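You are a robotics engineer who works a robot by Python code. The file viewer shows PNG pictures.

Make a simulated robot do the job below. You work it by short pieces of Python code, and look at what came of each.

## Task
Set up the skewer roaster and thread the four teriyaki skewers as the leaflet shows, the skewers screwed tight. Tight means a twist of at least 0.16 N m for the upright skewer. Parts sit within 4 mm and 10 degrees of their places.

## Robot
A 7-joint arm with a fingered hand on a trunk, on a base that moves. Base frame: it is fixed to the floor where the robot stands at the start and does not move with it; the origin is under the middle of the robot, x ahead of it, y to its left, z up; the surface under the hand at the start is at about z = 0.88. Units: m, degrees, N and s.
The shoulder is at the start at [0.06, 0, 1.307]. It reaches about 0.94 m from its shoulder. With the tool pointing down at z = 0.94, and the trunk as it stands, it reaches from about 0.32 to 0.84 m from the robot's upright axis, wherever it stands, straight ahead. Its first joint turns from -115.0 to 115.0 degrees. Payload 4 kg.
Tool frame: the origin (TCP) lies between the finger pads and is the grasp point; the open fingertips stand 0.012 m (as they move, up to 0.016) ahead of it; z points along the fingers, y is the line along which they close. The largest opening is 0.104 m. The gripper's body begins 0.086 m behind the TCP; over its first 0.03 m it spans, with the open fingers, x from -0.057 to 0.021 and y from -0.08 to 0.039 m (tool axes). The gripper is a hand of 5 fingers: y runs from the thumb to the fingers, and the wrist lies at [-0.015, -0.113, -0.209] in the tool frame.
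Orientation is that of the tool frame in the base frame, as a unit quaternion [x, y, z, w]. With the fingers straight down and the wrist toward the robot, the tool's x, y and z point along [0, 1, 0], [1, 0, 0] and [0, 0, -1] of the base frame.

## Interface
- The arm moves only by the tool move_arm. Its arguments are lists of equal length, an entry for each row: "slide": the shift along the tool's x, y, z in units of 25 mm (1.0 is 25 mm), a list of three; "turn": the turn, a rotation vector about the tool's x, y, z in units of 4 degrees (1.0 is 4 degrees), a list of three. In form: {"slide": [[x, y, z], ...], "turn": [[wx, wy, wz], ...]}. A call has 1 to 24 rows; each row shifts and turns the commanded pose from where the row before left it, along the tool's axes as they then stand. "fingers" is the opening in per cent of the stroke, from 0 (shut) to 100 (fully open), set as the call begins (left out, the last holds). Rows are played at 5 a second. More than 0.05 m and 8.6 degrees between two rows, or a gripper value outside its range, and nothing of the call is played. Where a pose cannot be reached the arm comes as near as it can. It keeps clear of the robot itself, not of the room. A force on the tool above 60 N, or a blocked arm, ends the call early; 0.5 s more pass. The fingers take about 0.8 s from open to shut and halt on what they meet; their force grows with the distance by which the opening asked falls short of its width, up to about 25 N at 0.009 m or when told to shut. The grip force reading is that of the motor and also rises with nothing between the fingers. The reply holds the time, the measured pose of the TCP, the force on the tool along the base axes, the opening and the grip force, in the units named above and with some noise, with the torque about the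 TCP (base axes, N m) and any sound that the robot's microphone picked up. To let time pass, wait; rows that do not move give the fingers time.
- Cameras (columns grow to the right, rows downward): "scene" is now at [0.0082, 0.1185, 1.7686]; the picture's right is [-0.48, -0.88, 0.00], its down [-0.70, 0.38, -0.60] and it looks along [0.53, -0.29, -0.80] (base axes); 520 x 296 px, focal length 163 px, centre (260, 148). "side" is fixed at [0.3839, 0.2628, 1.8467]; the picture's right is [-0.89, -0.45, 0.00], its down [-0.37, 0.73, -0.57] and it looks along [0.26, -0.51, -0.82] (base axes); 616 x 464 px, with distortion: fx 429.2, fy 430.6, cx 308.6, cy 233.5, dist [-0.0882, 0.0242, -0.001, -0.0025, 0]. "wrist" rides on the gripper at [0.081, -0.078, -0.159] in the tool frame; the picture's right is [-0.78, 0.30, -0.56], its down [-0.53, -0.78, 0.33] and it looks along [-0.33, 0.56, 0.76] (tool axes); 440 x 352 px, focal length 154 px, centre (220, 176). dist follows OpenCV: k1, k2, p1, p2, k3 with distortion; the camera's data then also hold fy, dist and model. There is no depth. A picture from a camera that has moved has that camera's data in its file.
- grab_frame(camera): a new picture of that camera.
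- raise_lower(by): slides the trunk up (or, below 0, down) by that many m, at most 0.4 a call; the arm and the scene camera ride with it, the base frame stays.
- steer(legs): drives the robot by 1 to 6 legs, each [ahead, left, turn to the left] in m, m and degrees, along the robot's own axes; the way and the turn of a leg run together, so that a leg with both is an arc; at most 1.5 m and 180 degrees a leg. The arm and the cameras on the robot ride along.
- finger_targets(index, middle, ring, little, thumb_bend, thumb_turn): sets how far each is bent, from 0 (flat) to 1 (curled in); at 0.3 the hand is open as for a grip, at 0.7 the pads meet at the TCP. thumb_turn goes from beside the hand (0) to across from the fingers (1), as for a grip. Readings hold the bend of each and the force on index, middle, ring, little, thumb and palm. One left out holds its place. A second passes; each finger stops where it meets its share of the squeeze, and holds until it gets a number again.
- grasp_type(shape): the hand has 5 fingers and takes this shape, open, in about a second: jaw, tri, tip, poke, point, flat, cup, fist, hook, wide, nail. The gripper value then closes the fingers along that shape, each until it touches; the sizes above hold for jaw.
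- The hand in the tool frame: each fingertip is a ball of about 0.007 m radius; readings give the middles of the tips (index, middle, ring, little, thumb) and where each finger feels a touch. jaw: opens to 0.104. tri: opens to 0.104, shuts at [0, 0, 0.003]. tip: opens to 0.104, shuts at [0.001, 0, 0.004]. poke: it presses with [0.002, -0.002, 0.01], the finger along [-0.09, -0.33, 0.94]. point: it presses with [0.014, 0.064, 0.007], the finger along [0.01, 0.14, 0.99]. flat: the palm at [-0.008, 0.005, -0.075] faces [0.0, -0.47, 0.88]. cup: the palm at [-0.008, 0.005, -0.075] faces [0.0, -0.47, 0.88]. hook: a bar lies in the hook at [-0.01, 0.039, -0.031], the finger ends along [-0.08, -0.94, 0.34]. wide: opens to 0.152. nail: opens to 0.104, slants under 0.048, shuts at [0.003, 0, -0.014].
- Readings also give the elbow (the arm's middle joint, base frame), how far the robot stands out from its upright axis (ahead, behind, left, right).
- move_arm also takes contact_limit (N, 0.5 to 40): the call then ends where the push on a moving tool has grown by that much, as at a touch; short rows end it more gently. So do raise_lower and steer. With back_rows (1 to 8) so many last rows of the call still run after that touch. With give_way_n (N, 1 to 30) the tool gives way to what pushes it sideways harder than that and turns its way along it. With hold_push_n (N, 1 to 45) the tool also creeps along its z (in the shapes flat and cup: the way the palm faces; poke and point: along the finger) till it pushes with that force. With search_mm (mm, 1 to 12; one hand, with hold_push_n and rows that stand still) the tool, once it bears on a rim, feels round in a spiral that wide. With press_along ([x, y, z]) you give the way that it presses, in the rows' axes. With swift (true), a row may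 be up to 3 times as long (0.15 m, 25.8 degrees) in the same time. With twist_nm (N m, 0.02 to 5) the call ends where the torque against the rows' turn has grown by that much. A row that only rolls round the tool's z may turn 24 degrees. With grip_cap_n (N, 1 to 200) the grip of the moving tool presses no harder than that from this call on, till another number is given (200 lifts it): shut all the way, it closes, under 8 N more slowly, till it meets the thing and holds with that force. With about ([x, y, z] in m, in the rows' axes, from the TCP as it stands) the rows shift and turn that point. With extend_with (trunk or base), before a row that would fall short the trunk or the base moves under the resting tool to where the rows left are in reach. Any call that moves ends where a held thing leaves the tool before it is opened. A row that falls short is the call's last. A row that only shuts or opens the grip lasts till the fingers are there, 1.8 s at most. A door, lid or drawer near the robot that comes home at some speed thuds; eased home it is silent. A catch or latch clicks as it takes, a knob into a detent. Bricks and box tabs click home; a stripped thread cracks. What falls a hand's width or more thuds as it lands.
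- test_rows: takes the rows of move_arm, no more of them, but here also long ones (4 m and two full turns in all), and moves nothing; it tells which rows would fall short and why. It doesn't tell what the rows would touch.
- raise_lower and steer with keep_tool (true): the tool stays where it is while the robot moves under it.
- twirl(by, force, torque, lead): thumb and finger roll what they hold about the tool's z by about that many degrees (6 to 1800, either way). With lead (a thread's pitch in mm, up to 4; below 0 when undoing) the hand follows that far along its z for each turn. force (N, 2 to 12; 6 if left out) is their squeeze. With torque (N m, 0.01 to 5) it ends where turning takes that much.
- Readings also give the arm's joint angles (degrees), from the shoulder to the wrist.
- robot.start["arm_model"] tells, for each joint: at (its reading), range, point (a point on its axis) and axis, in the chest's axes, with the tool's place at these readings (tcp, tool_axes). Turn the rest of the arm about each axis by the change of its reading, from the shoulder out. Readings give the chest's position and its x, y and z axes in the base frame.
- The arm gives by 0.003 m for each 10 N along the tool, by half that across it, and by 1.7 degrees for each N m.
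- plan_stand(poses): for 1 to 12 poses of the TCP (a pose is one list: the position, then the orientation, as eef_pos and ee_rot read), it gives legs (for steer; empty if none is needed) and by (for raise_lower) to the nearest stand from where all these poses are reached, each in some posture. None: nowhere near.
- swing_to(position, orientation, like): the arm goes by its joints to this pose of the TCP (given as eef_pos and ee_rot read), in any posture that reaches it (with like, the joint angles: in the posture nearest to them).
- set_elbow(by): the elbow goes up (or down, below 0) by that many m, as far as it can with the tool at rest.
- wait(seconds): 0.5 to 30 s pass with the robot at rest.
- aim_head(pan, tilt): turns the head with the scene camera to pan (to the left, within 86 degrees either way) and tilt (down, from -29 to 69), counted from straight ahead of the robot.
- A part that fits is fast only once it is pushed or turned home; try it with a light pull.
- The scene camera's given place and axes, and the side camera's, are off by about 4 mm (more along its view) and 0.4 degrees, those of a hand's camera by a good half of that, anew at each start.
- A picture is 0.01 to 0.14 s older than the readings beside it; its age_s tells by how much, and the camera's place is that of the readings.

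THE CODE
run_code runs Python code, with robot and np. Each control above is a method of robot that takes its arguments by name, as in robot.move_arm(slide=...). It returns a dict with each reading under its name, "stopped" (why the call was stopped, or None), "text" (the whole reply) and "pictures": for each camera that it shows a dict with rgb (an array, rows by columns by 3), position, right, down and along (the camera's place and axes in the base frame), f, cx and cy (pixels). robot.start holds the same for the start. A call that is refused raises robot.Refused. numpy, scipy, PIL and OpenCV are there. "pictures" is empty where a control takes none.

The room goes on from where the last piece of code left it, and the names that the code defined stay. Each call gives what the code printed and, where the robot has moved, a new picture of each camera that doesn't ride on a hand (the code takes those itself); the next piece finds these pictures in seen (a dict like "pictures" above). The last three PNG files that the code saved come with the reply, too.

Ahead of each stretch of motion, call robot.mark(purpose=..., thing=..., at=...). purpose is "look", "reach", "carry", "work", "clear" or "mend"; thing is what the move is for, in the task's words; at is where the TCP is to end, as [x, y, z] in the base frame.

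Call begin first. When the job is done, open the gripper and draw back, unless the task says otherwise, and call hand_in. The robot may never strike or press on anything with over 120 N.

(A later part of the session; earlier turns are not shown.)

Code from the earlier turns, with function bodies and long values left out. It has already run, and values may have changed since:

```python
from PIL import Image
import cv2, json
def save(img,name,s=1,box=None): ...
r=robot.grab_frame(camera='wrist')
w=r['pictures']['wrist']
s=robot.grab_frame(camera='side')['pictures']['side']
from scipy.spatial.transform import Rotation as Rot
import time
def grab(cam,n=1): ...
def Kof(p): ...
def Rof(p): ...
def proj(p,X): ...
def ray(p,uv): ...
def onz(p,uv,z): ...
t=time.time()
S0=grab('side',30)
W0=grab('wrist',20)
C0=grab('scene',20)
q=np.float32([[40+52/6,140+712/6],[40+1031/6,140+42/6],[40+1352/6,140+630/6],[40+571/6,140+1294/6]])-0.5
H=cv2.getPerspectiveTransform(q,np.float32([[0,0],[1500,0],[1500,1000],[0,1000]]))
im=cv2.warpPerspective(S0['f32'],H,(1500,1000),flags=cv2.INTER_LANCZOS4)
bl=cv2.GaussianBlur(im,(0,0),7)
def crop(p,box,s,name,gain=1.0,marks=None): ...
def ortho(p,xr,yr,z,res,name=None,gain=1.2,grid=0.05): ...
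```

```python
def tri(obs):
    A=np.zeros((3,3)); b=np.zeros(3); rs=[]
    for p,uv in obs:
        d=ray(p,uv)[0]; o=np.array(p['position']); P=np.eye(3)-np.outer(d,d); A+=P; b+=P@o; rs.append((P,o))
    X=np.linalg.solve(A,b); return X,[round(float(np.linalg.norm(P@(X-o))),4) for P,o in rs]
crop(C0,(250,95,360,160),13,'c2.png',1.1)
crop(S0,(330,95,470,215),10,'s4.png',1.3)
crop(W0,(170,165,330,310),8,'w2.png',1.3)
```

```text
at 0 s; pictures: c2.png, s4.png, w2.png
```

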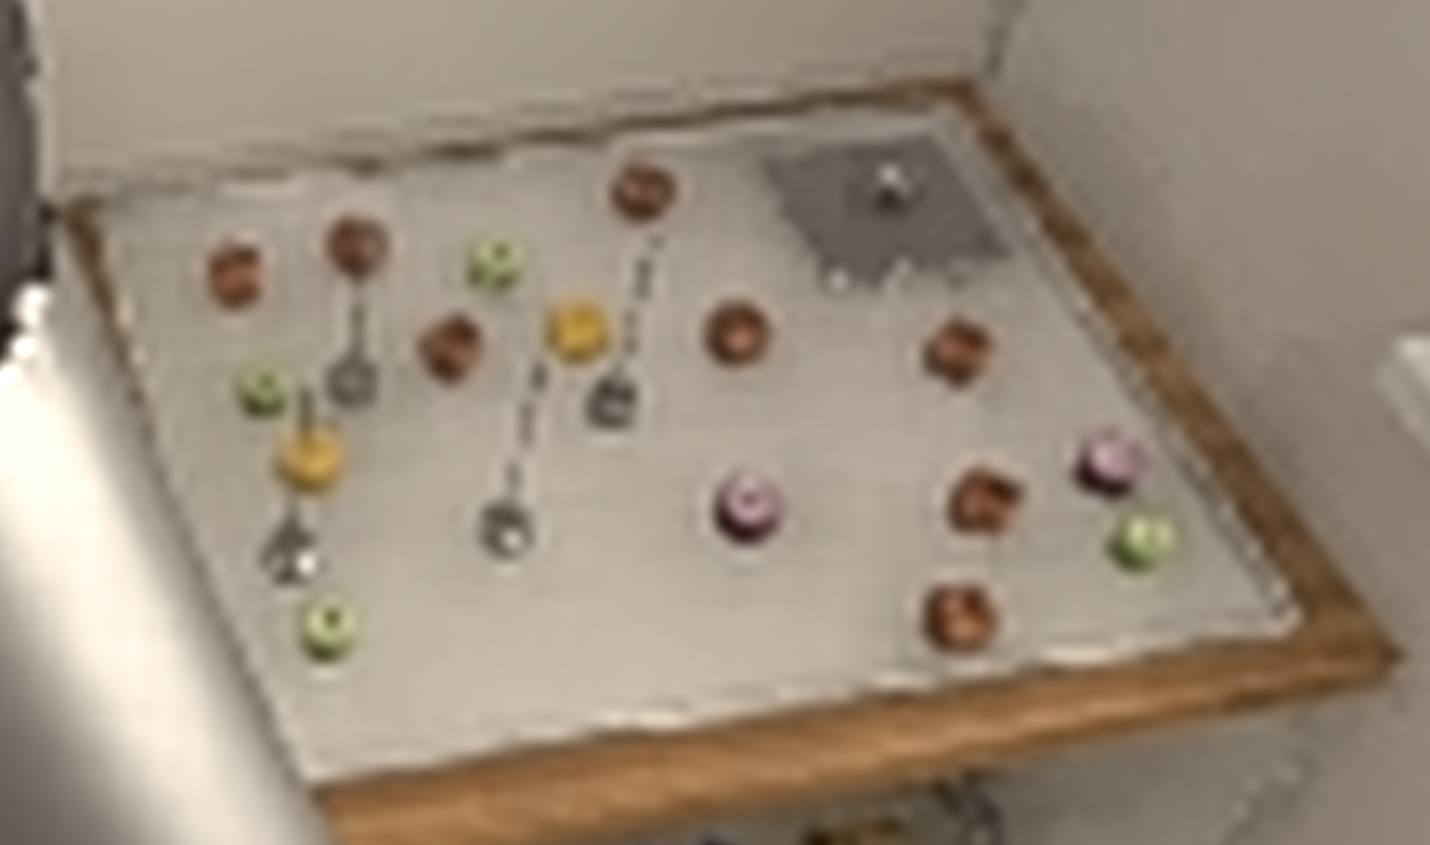

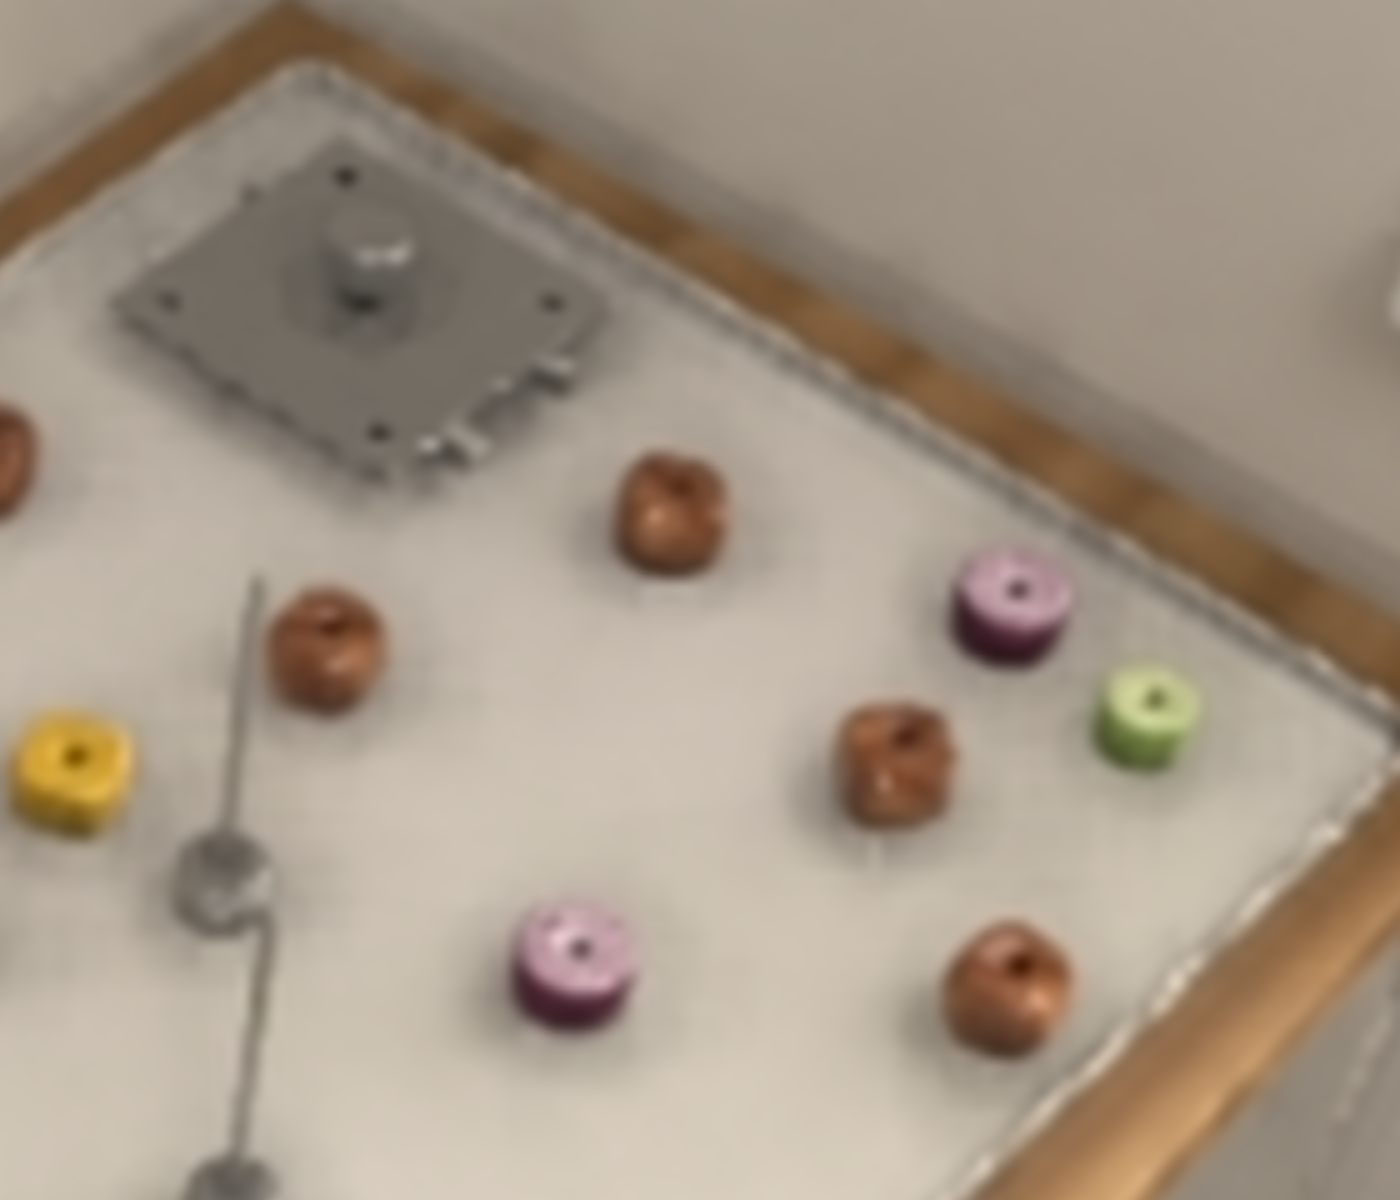

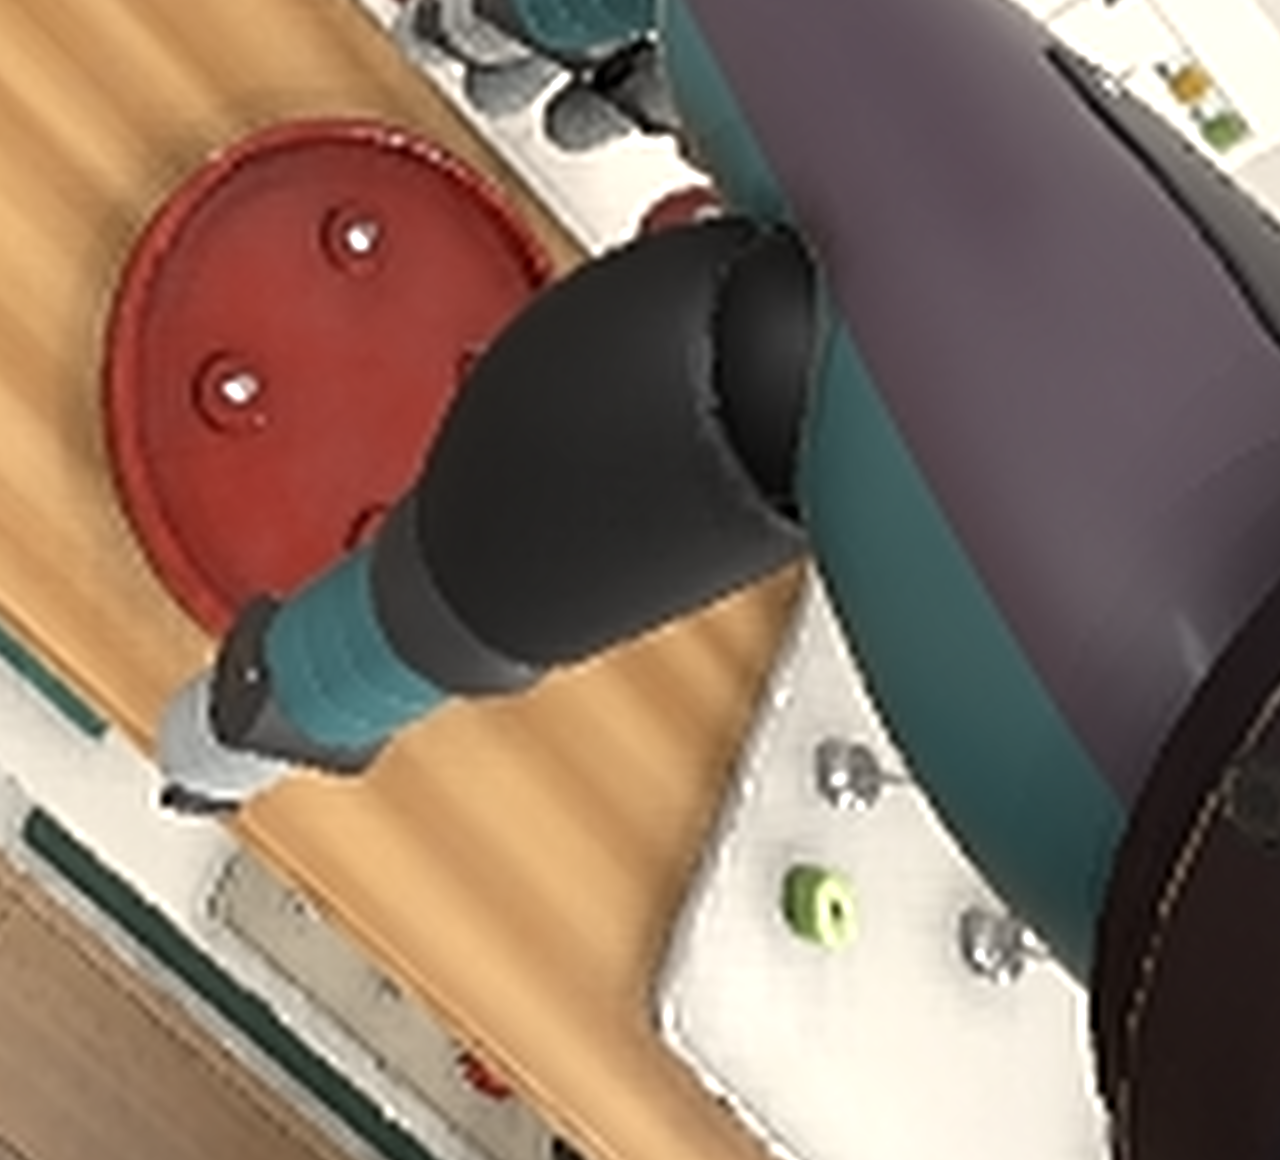

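```python
s3=lambda x,y:(255+x/10,140+y/10); s4=lambda x,y:(330+x/10,95+y/10); c2=lambda x,y:(250+x/13,95+y/13); w2=lambda x,y:(170+x/8,165+y/8)
side_hole={'C1':s3(163,489),'C2':s3(336,322),'C3':s3(653,440),'C4':s3(1080,176),'C5':(225+517/5,85+264/5),'C6':s4(680,488),'C7':s4(907,737),'C8':s4(1021,965),
'L1':s3(857,1105),'L2':s3(391,700),'L3':s3(593,250),'L4':s4(1156,699),'P1':s3(576,797),'P2':s3(826,306),'O1':s4(581,948),'O2':s4(1018,589)}
side_c={'C1':s3(164,517),'C2':s3(335,350),'C3':s3(649,467),'C4':s3(1077,201),'C6':s4(671,514),'C7':s4(895,765),'C8':s4(1008,990),'L1':s3(855,1122),'L2':s3(389,718),'L3':s3(589,268),'L4':s4(1146,717),'O1':s4(574,966),'O2':s4(1011,607),'P1':s3(572,814),'P2':s3(821,324),
'S1':s3(676,1008),'S2':s3(984,760),'S3':s3(525,620),'S4':s3(972,432)}
sc_c={'C1':c2(234,274),'C2':c2(356,245),'C3':c2(451,347),'C4':c2(737,333),'C6':c2(957,351),'C7':c2(985,501),'C8':c2(959,617),'L1':c2(328,629),'L2':c2(261,391),'L3':c2(494,263),'L4':c2(1141,540),'O1':c2(747,508),'O2':c2(1109,463),'P1':c2(310,458),'P2':c2(577,330),
'S1':c2(290,553),'S2':c2(506,528),'S3':c2(352,380),'S4':c2(611,403)}
for k in side_c: print(k,*tri([(S0,side_c[k]),(C0,sc_c[k])]), onz(S0,side_c[k],0.895)[0])
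print('wrist',tri([(S0,side_c['L1']),(W0,w2(820,906))]),tri([(S0,side_c['S1']),(W0,w2(847,773))]),tri([(S0,side_c['S2']),(W0,w2(995,945))]))
print('studs',onz(W0,[w2(359,238),w2(236,388)],0.90),onz(S0,(40+1245/6,140+990/6),0.90))
tips={'S1':s3(685,715),'S2':s3(1018,458),'S3':s3(518,305),'S4':s3(1009,122)}
for k in tips:
    F=onz(S0,side_c[k],0.892)[0]
    zs=np.arange(0.95,1.1,0.001); P=onz(S0,tips[k],0.95)
    e=[np.linalg.norm(onz(S0,tips[k],z)[0][:2]-F[:2]) for z in zs]; print(k,F,zs[np.argmin(e)],min(e))
ph=[s4(346,176),s4(552,302),s4(379,431),s4(169,301)]
P=onz(S0,ph,0.888); print(P,[np.linalg.norm(P[i]-P[i-1]) for i in range(4)])
print('corner',onz(S0,[s4(292,3),(225+1308/5,85+408/5)],0.88))
print('sill',tri([(S0,(225+1225/5,85+195/5)),(C0,(1072/3,368/3))]))
print('leaflet top', tri([(S0,(40+52/6,140+712/6)),(W0,(789/3,238/3))]),tri([(S0,(40+1031/6,140+42/6)),(W0,(1012/3,538/3))]),tri([(S0,(40+571/6,140+1294/6)),(W0,(590/3,431/3))]))
```

```text
C1 [ 0.8543 -0.4263  0.8758] [0.0027, 0.0027] [ 0.8462 -0.4157  0.895 ]
C2 [ 0.8403 -0.5072  0.8761] [0.0029, 0.0029] [ 0.8327 -0.4957  0.895 ]
C3 [ 0.7337 -0.5063  0.8781] [0.0028, 0.0028] [ 0.7286 -0.4963  0.895 ]
C4 [ 0.662  -0.667   0.8763] [0.0034, 0.0034] [ 0.6578 -0.6537  0.895 ]
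C6 [ 0.5854 -0.773   0.8775] [0.004, 0.004] [ 0.5829 -0.7601  0.895 ]
C7 [ 0.4864 -0.7047  0.8745] [0.0031, 0.0031] [ 0.4849 -0.6885  0.895 ]
C8 [ 0.4275 -0.6305  0.8772] [0.003, 0.003] [ 0.4272 -0.618   0.895 ]
L1 [ 0.5843 -0.3247  0.8781] [0.0019, 0.0019] [ 0.5814 -0.3165  0.895 ]
L2 [ 0.7596 -0.3893  0.8752] [0.0034, 0.0034] [ 0.7534 -0.3799  0.895 ]
L3 [ 0.7881 -0.5765  0.872 ] [0.0027, 0.0027] [ 0.7797 -0.5601  0.895 ]
L4 [ 0.4215 -0.76    0.8754] [0.0032, 0.0032] [ 0.4213 -0.7439  0.895 ]
O1 [ 0.5471 -0.5821  0.8749] [0.003, 0.003] [ 0.5445 -0.5685  0.895 ]
O2 [ 0.4743 -0.788   0.8744] [0.0032, 0.0032] [ 0.4729 -0.7703  0.895 ]
P1 [ 0.6984 -0.3843  0.8751] [0.0017, 0.0017] [ 0.6926 -0.3731  0.895 ]
P2 [ 0.7133 -0.5859  0.8731] [0.0032, 0.0032] [ 0.7071 -0.5709  0.895 ]
S1 [ 0.6439 -0.3381  0.8737] [0.0026, 0.0026] [ 0.6391 -0.3279  0.895 ]
S2 [ 0.6027 -0.4558  0.8713] [0.0027, 0.0027] [ 0.5982 -0.4415  0.895 ]
S3 [ 0.7422 -0.4415  0.8733] [0.0023, 0.0023] [ 0.7352 -0.4286  0.895 ]
S4 [ 0.6551 -0.5688  0.8702] [0.0033, 0.0033] [ 0.6493 -0.5517  0.895 ]
wrist (array([ 0.5801, -0.314 ,  0.899 ]), [0.0005, 0.0005]) (array([ 0.6383, -0.3269,  0.8965]), [0.0003, 0.0003]) (array([ 0.5972, -0.438 ,  0.8998]), [0.0, 0.0])
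studs [[0.7403 0.0108 0.9   ]
 [0.6568 0.0372 0.9   ]] [[ 0.719  -0.0746  0.9   ]]
S1 [ 0.6399 -0.3298  0.892 ] 1.0190000000000001 0.0012241525912562725
S2 [ 0.5989 -0.4438  0.892 ] 1.0190000000000001 0.002036728039863883
S3 [ 0.7363 -0.4308  0.892 ] 1.022 0.0015240133572976676
S4 [ 0.6502 -0.5543  0.892 ] 1.018 0.0003281416105722937
[[ 0.7402 -0.8735  0.888 ]
 [ 0.6543 -0.8454  0.888 ]
 [ 0.6825 -0.7603  0.888 ]
 [ 0.7687 -0.7869  0.888 ]] [np.float64(0.09121832305058436), np.float64(0.09042235271282914), np.float64(0.08963577018257318), np.float64(0.09016500484211978)]
corner [[ 0.7965 -0.9629  0.88  ]
 [ 0.3015 -0.8228  0.88  ]]
sill (array([ 0.3968, -0.8564,  0.9872]), [0.0008, 0.0008])
leaflet top (array([1.0337, 0.107 , 1.1451]), [0.001, 0.001]) (array([ 0.9131, -0.2926,  1.1482]), [0.002, 0.002]) (array([0.8885, 0.1491, 0.888 ]), [0.0013, 0.0013])
at 0 s; pictures: none, as the robot has not moved
```

```python
TH=np.radians(-17.7); U=np.array([np.cos(TH),np.sin(TH),0]); V=np.array([-np.sin(TH),np.cos(TH),0])
uv=lambda P:np.array([np.dot(P[:2],U[:2]),np.dot(P[:2],V[:2])])
def Rdown(yaw,tilt=0):
    # yaw: direction of tool y in base frame (deg); tilt: lean about tool y so that 'up' leans to tool +x
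    a=np.radians(yaw); y=np.array([np.cos(a),np.sin(a),0]); z=np.array([0,0,-1.]); x=np.cross(y,z)
    R=np.c_[x,y,z]
    return R@Rot.from_rotvec([0,np.radians(tilt),0]).as_matrix()
print(Rdown(0,20).T@np.array([0,0,1]))
AM=robot.start['arm_model']
def fk(q):
    T=np.eye(4); Ts=[]
    for i in range(7):
        R=Rot.from_rotvec(np.array(AM['axis'][i])/np.linalg.norm(AM['axis'][i])*np.radians(q[i]-AM['at'][i])).as_matrix(); p=np.array(AM['point'][i])
        A=np.eye(4); A[:3,:3]=R; A[:3,3]=p-R@p; T=T@A; Ts.append(T.copy())
    return T[:3,:3]@np.array(AM['tcp'])+T[:3,3], T[:3,:3]@np.array(AM['tool_axes']).T, [Ts[i][:3,:3]@np.array(AM['point'][i])+Ts[i][:3,3] for i in range(7)]
from scipy.optimize import least_squares
rng_=np.array(AM['range'])
def ik(P,R,stand,q0,h=1.3066):
    Rb=Rot.from_euler('z',stand[2],degrees=True).as_matrix(); Pc=Rb.T@(np.array(P)-[stand[0],stand[1],h]); Rc=Rb.T@R
    def f(q):
        p,r,_=fk(q); return np.r_[(p-Pc)*1000,Rot.from_matrix(r@Rc.T).as_rotvec()*200,(q-q0)*0.002]
    s=least_squares(f,np.clip(q0,rng_[:,0]+1,rng_[:,1]-1),bounds=(rng_[:,0],rng_[:,1]),max_nfev=60)
    return s.x,np.linalg.norm(s.fun[:6])
POS={k:onz(S0,v,0.908)[0] for k,v in side_hole.items()}
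for k in ['S1','S2','S3','S4']: POS[k]=onz(S0,side_c[k],0.893)[0]
POS['plate']=P.mean(0)
for k,v in POS.items(): print(k,v,uv(v))
q0=np.array(AM['at'])
st=0.19*U-0.2*V; st=[st[0],st[1],-17.7]; print(st)
sh=np.array(st[:2])+0.06*U[:2]
for k,p in [('plate',POS['plate']+[0,0,0.025]),('C5',POS['C5']),('C1',POS['C1']),('L1',POS['L1']),('L4',POS['L4']),('S1',POS['S1']+[0,0,.08]),('BL',np.array([0.740,0.011,0.92])),('FL',np.array([0.657,0.037,0.92]))]:
    rad=np.degrees(np.arctan2(*(p[:2]-sh)[::-1]))
    for dy in (0,-45,45):
        q,e=ik(p,Rdown(rad+dy),st,q0); print(k,round(rad+dy),q.round(0),round(e,1))
```

```text
[ 0.342   0.     -0.9397]
C1 [ 0.8453 -0.4155  0.908 ] [ 0.9317 -0.1388]
C2 [ 0.8317 -0.4953  0.908 ] [ 0.9429 -0.219 ]
C3 [ 0.7274 -0.4958  0.908 ] [ 0.8437 -0.2512]
C4 [ 0.6573 -0.6515  0.908 ] [ 0.8242 -0.4208]
C5 [ 0.789  -0.6829  0.908 ] [ 0.9593 -0.4107]
C6 [ 0.5816 -0.7585  0.908 ] [ 0.7847 -0.5458]
C7 [ 0.4838 -0.6882  0.908 ] [ 0.6702 -0.5086]
C8 [ 0.426  -0.6169  0.908 ] [ 0.5934 -0.4582]
L1 [ 0.5804 -0.3136  0.908 ] [ 0.6483 -0.1223]
L2 [ 0.7508 -0.377   0.908 ] [ 0.8298 -0.1309]
L3 [ 0.7765 -0.556   0.908 ] [ 0.9088 -0.2936]
L4 [ 0.4201 -0.7389  0.908 ] [ 0.6249 -0.5762]
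P1 [ 0.69  -0.37   0.908] [ 0.7698 -0.1427]
P2 [ 0.7044 -0.5668  0.908 ] [ 0.8433 -0.3258]
O1 [ 0.5429 -0.5645  0.908 ] [ 0.6888 -0.3727]
O2 [ 0.4721 -0.7649  0.908 ] [ 0.6823 -0.5851]
S1 [ 0.6396 -0.3291  0.893 ] [ 0.7094 -0.1191]
S2 [ 0.5987 -0.443   0.893 ] [ 0.705 -0.24 ]
S3 [ 0.7359 -0.43    0.893 ] [ 0.8318 -0.1859]
S4 [ 0.6499 -0.5535  0.893 ] [ 0.7874 -0.3297]
plate [ 0.7114 -0.8165  0.888 ] [ 0.926  -0.5616]
[np.float64(0.12019906925308335), np.float64(-0.24829857782656042), -17.7]
plate -46 [ 33.  92.  14.  28. -21.  24.   6.] 0.0
plate -91 [ 22. 104. -22.   2. -13.  53.  67.] 3.8
plate -1 [ 34. 105. -68.   2. -75. -52. 111.] 19.0
C5 -34 [ 23.  87.  15.  41. -29.  17.  15.] 0.0
C5 -79 [  4.  95. -28.  27.  -7.  41.  69.] 0.0
C5 11 [ 23. 105. -64.   2. -80. -55. 110.] 2.5
C1 -13 [ -2.  78.   4.  61. -17.   4.  12.] 0.0
C1 -58 [-26.  86. -33.  52.  -2.  27.  70.] 0.0
C1 32 [   3.   86.    0.   43. -131.  -39.   90.] 0.0
L1 -7 [-22.  64. -14. 120. -10. -41.  19.] 0.0
L1 -52 [-54.  71. -31. 115.  32. -13.  47.] 0.0
L1 38 [  6.  63.   2. 111. -68. -32.   8.] 0.0
L4 -63 [ 33.  67. -17.  98. -23. -23.  35.] 0.0
L4 -108 [  7.  77. -39.  92.  19.   5.  58.] 0.0
L4 -18 [ 56.  68.  -0.  87. -92. -30.  43.] 0.0
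S1 -8 [-19.  53. -12. 115. -16. -25.  22.] 0.0
S1 -53 [-54.  64. -40. 109.  18.   1.  54.] 0.0
S1 37 [  1.  55.  -2. 105. -87. -32.  36.] 0.0
BL 26 [-43.  70.  -1.  77. -18.  -5.  18.] 0.0
BL -19 [-75.  81. -40.  71.  16.  19.  59.] 0.0
BL 71 [ -32.   76.    4.   64. -123.  -31.   76.] 0.0
FL 32 [-52.  66.  -5.  91. -15. -14.  17.] 0.0
FL -13 [-82.  74. -33.  85. -16.  10.  85.] 0.0
FL 77 [-11.  82.  45.  79. -32.  16. -49.] 0.0
at 0 s; pictures: none, as the robot has not moved
```

```python
LOG=[]
def show(r,extra=()):
    keys=['time_s','eef_pos','ee_rot','ft_force','moment','width','gripper_force']+list(extra)
    print({k:r.get(k) for k in keys},'STOP:',r['stopped'])
robot.mark(purpose='reach',thing='skewer',at=[0.640,-0.329,0.972])
r=robot.steer(legs=[[0.158,-0.231,-17.7]]); print(r['text']); last=r
r=robot.grasp_type(shape='tip'); print(r['text']); last=r
W1=grab('wrist',10); S1=grab('side',20)
save(W1['rgb'],'w.png',3)
crop(S1,(160,140,420,380),5,'s1.png',1.3)
```

```text
time_s: 2.3
eef_pos: [0.7123, -0.2992, 1.1719]
ee_rot: [0.807, 0.591, -0.002, -0.001]
ft_force: [-0.6, -0.3, -0.7]
moment: [0.03, -0.01, 0.01]
width: 0.1036
gripper_force: 0.0
shape: jaw
bend: [0.3, 0.3, 0.3, 0.3, 0.3, 0.97]
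finger forces: [0.0, 0.0, 0.0, 0.0, 0.0, 0.0]
fingertips: [[0.0061, 0.0581, 0.0034], [-0.0105, 0.0585, 0.0036], [-0.0282, 0.0596, -0.0001], [-0.0432, 0.0569, -0.0188], [-0.0005, -0.0595, 0.0016]]
joint angles: [-27.8, 28.2, -16.0, 104.6, -9.9, 12.5, 25.1]
elbow: [0.3377, -0.23, 1.6141]
trunk travel left (down, up): [-0.887, 0.103]
robot x, y, heading: [0.1176, -0.2419, -17.5]
stands out: [0.658, 0.276, 0.276, 0.276]
chest position: [0.1215, -0.2415, 1.3078]
chest axes: [[0.9535, -0.3015, -0.0016], [0.3015, 0.9535, -0.0009], [0.0018, 0.0003, 1.0]]
head pan, tilt: [-28.9, 52.8]
time_s: 3.2
eef_pos: [0.7121, -0.2988, 1.1722]
ee_rot: [0.807, 0.591, -0.002, 0.0]
ft_force: [0.5, -0.1, 0.6]
moment: [0.0, -0.01, 0.0]
width: 0.1033
gripper_force: 0.0
shape: tip
bend: [0.31, 0.9, 0.92, 0.92, 0.3, 0.97]
finger forces: [0.0, 0.0, 0.1, 0.1, 0.1, 0.1]
fingertips: [[0.0011, 0.0577, 0.0035], [-0.0097, -0.0029, -0.043], [-0.0248, -0.007, -0.0503], [-0.0374, -0.0097, -0.0561], [-0.0005, -0.0595, 0.0016]]
joint angles: [-28.0, 28.2, -16.1, 104.7, -9.9, 12.5, 25.2]
elbow: [0.3403, -0.2271, 1.6178]
trunk travel left (down, up): [-0.887, 0.103]
robot x, y, heading: [0.1177, -0.2422, -17.5]
stands out: [0.648, 0.276, 0.276, 0.276]
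chest position: [0.1214, -0.2413, 1.3078]
chest axes: [[0.9535, -0.3014, -0.0014], [0.3014, 0.9535, -0.0011], [0.0016, 0.0006, 1.0]]
head pan, tilt: [-28.9, 52.8]
at 3 s; pictures: scene, side, w.png, s1.png
```

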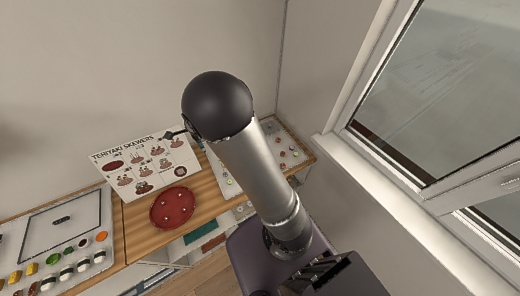

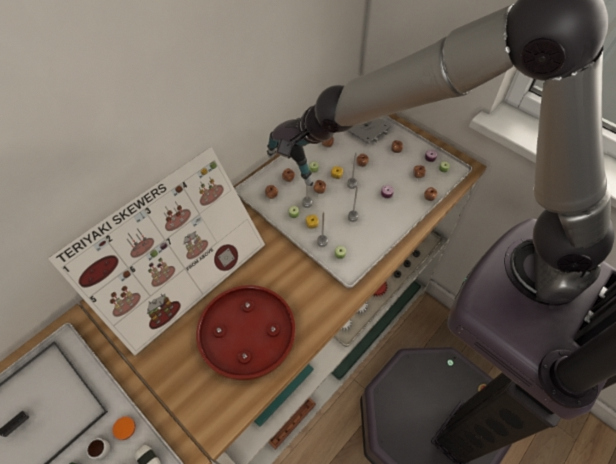

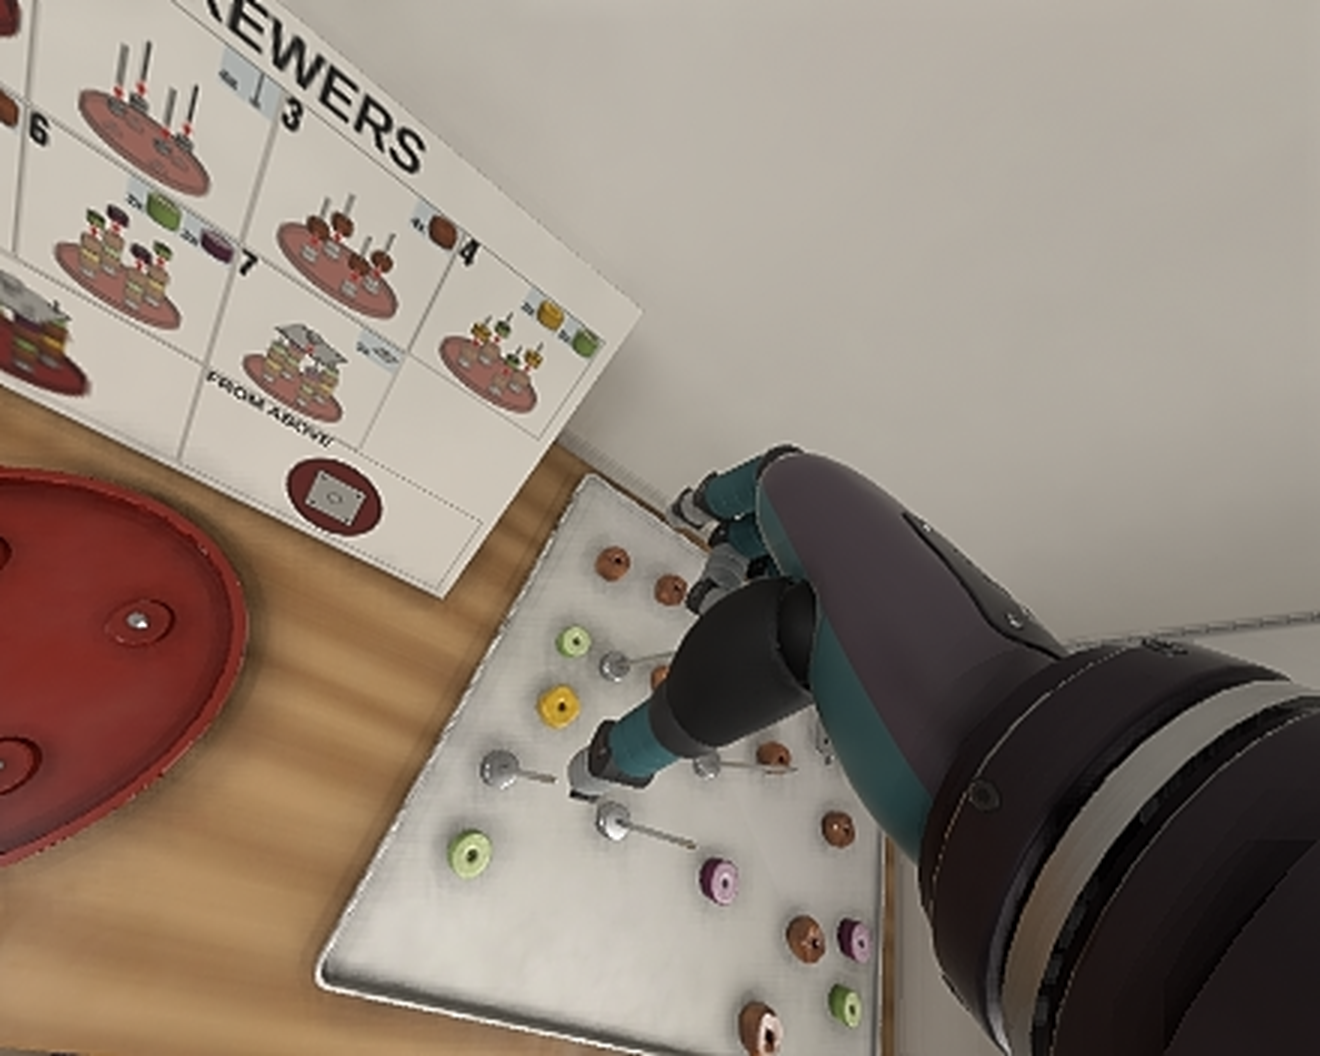

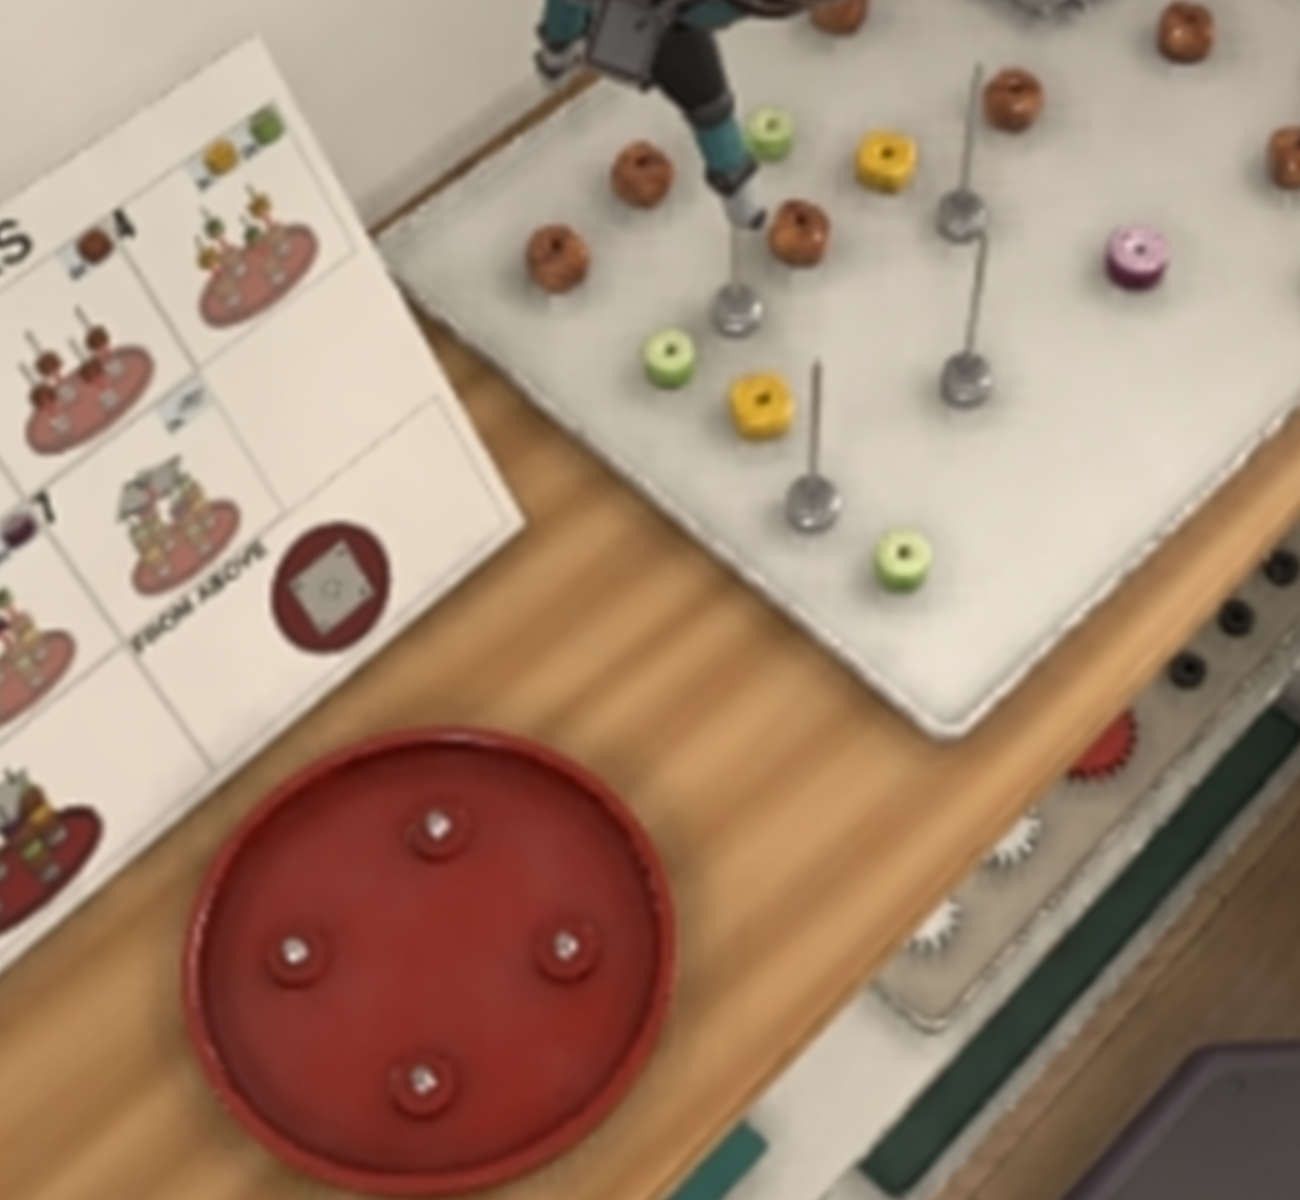

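```python
ps=[robot.grab_frame(camera='wrist') for i in range(4)]
for r in ps: print(r['text'][:200],r['taken'],r['pictures']['wrist']['position'],r['pictures']['wrist']['along'])
def pose(r): return np.array(r['eef_pos'],float),Rot.from_quat(r['ee_rot']).as_matrix()
for Wk,rr in ((W0,robot.start),(W1,last)):
    p,R=pose(rr); print(R.T@(Wk['position']-p)); print(Rof(Wk)@R)
C1=grab('scene',10)
crop(W1,(130,170,300,352),7,'w2.png',1.1)
crop(W1,(0,170,90,280),10,'w3.png',1.3)
crop(S1,(195,280,300,385),12,'s1.png',1.5)
```

```text
taken  [ 0.66   -0.1969  1.3327] [ 0.4274 -0.488  -0.7611]
taken  [ 0.66   -0.1969  1.3327] [ 0.4274 -0.488  -0.7611]
taken  [ 0.66   -0.1969  1.3327] [ 0.4274 -0.488  -0.7611]
taken  [ 0.66   -0.1969  1.3327] [ 0.4274 -0.488  -0.7611]
[ 0.0826 -0.0791 -0.1604]
[[-0.7757  0.2955 -0.5577]
 [-0.5353 -0.7762  0.3331]
 [-0.3345  0.5569  0.7602]]
[ 0.0809 -0.0808 -0.1606]
[[-0.7771  0.2946 -0.5563]
 [-0.5336 -0.7768  0.3343]
 [-0.3338  0.5566  0.7609]]
at 3 s; pictures: w2.png, w3.png, s1.png
```

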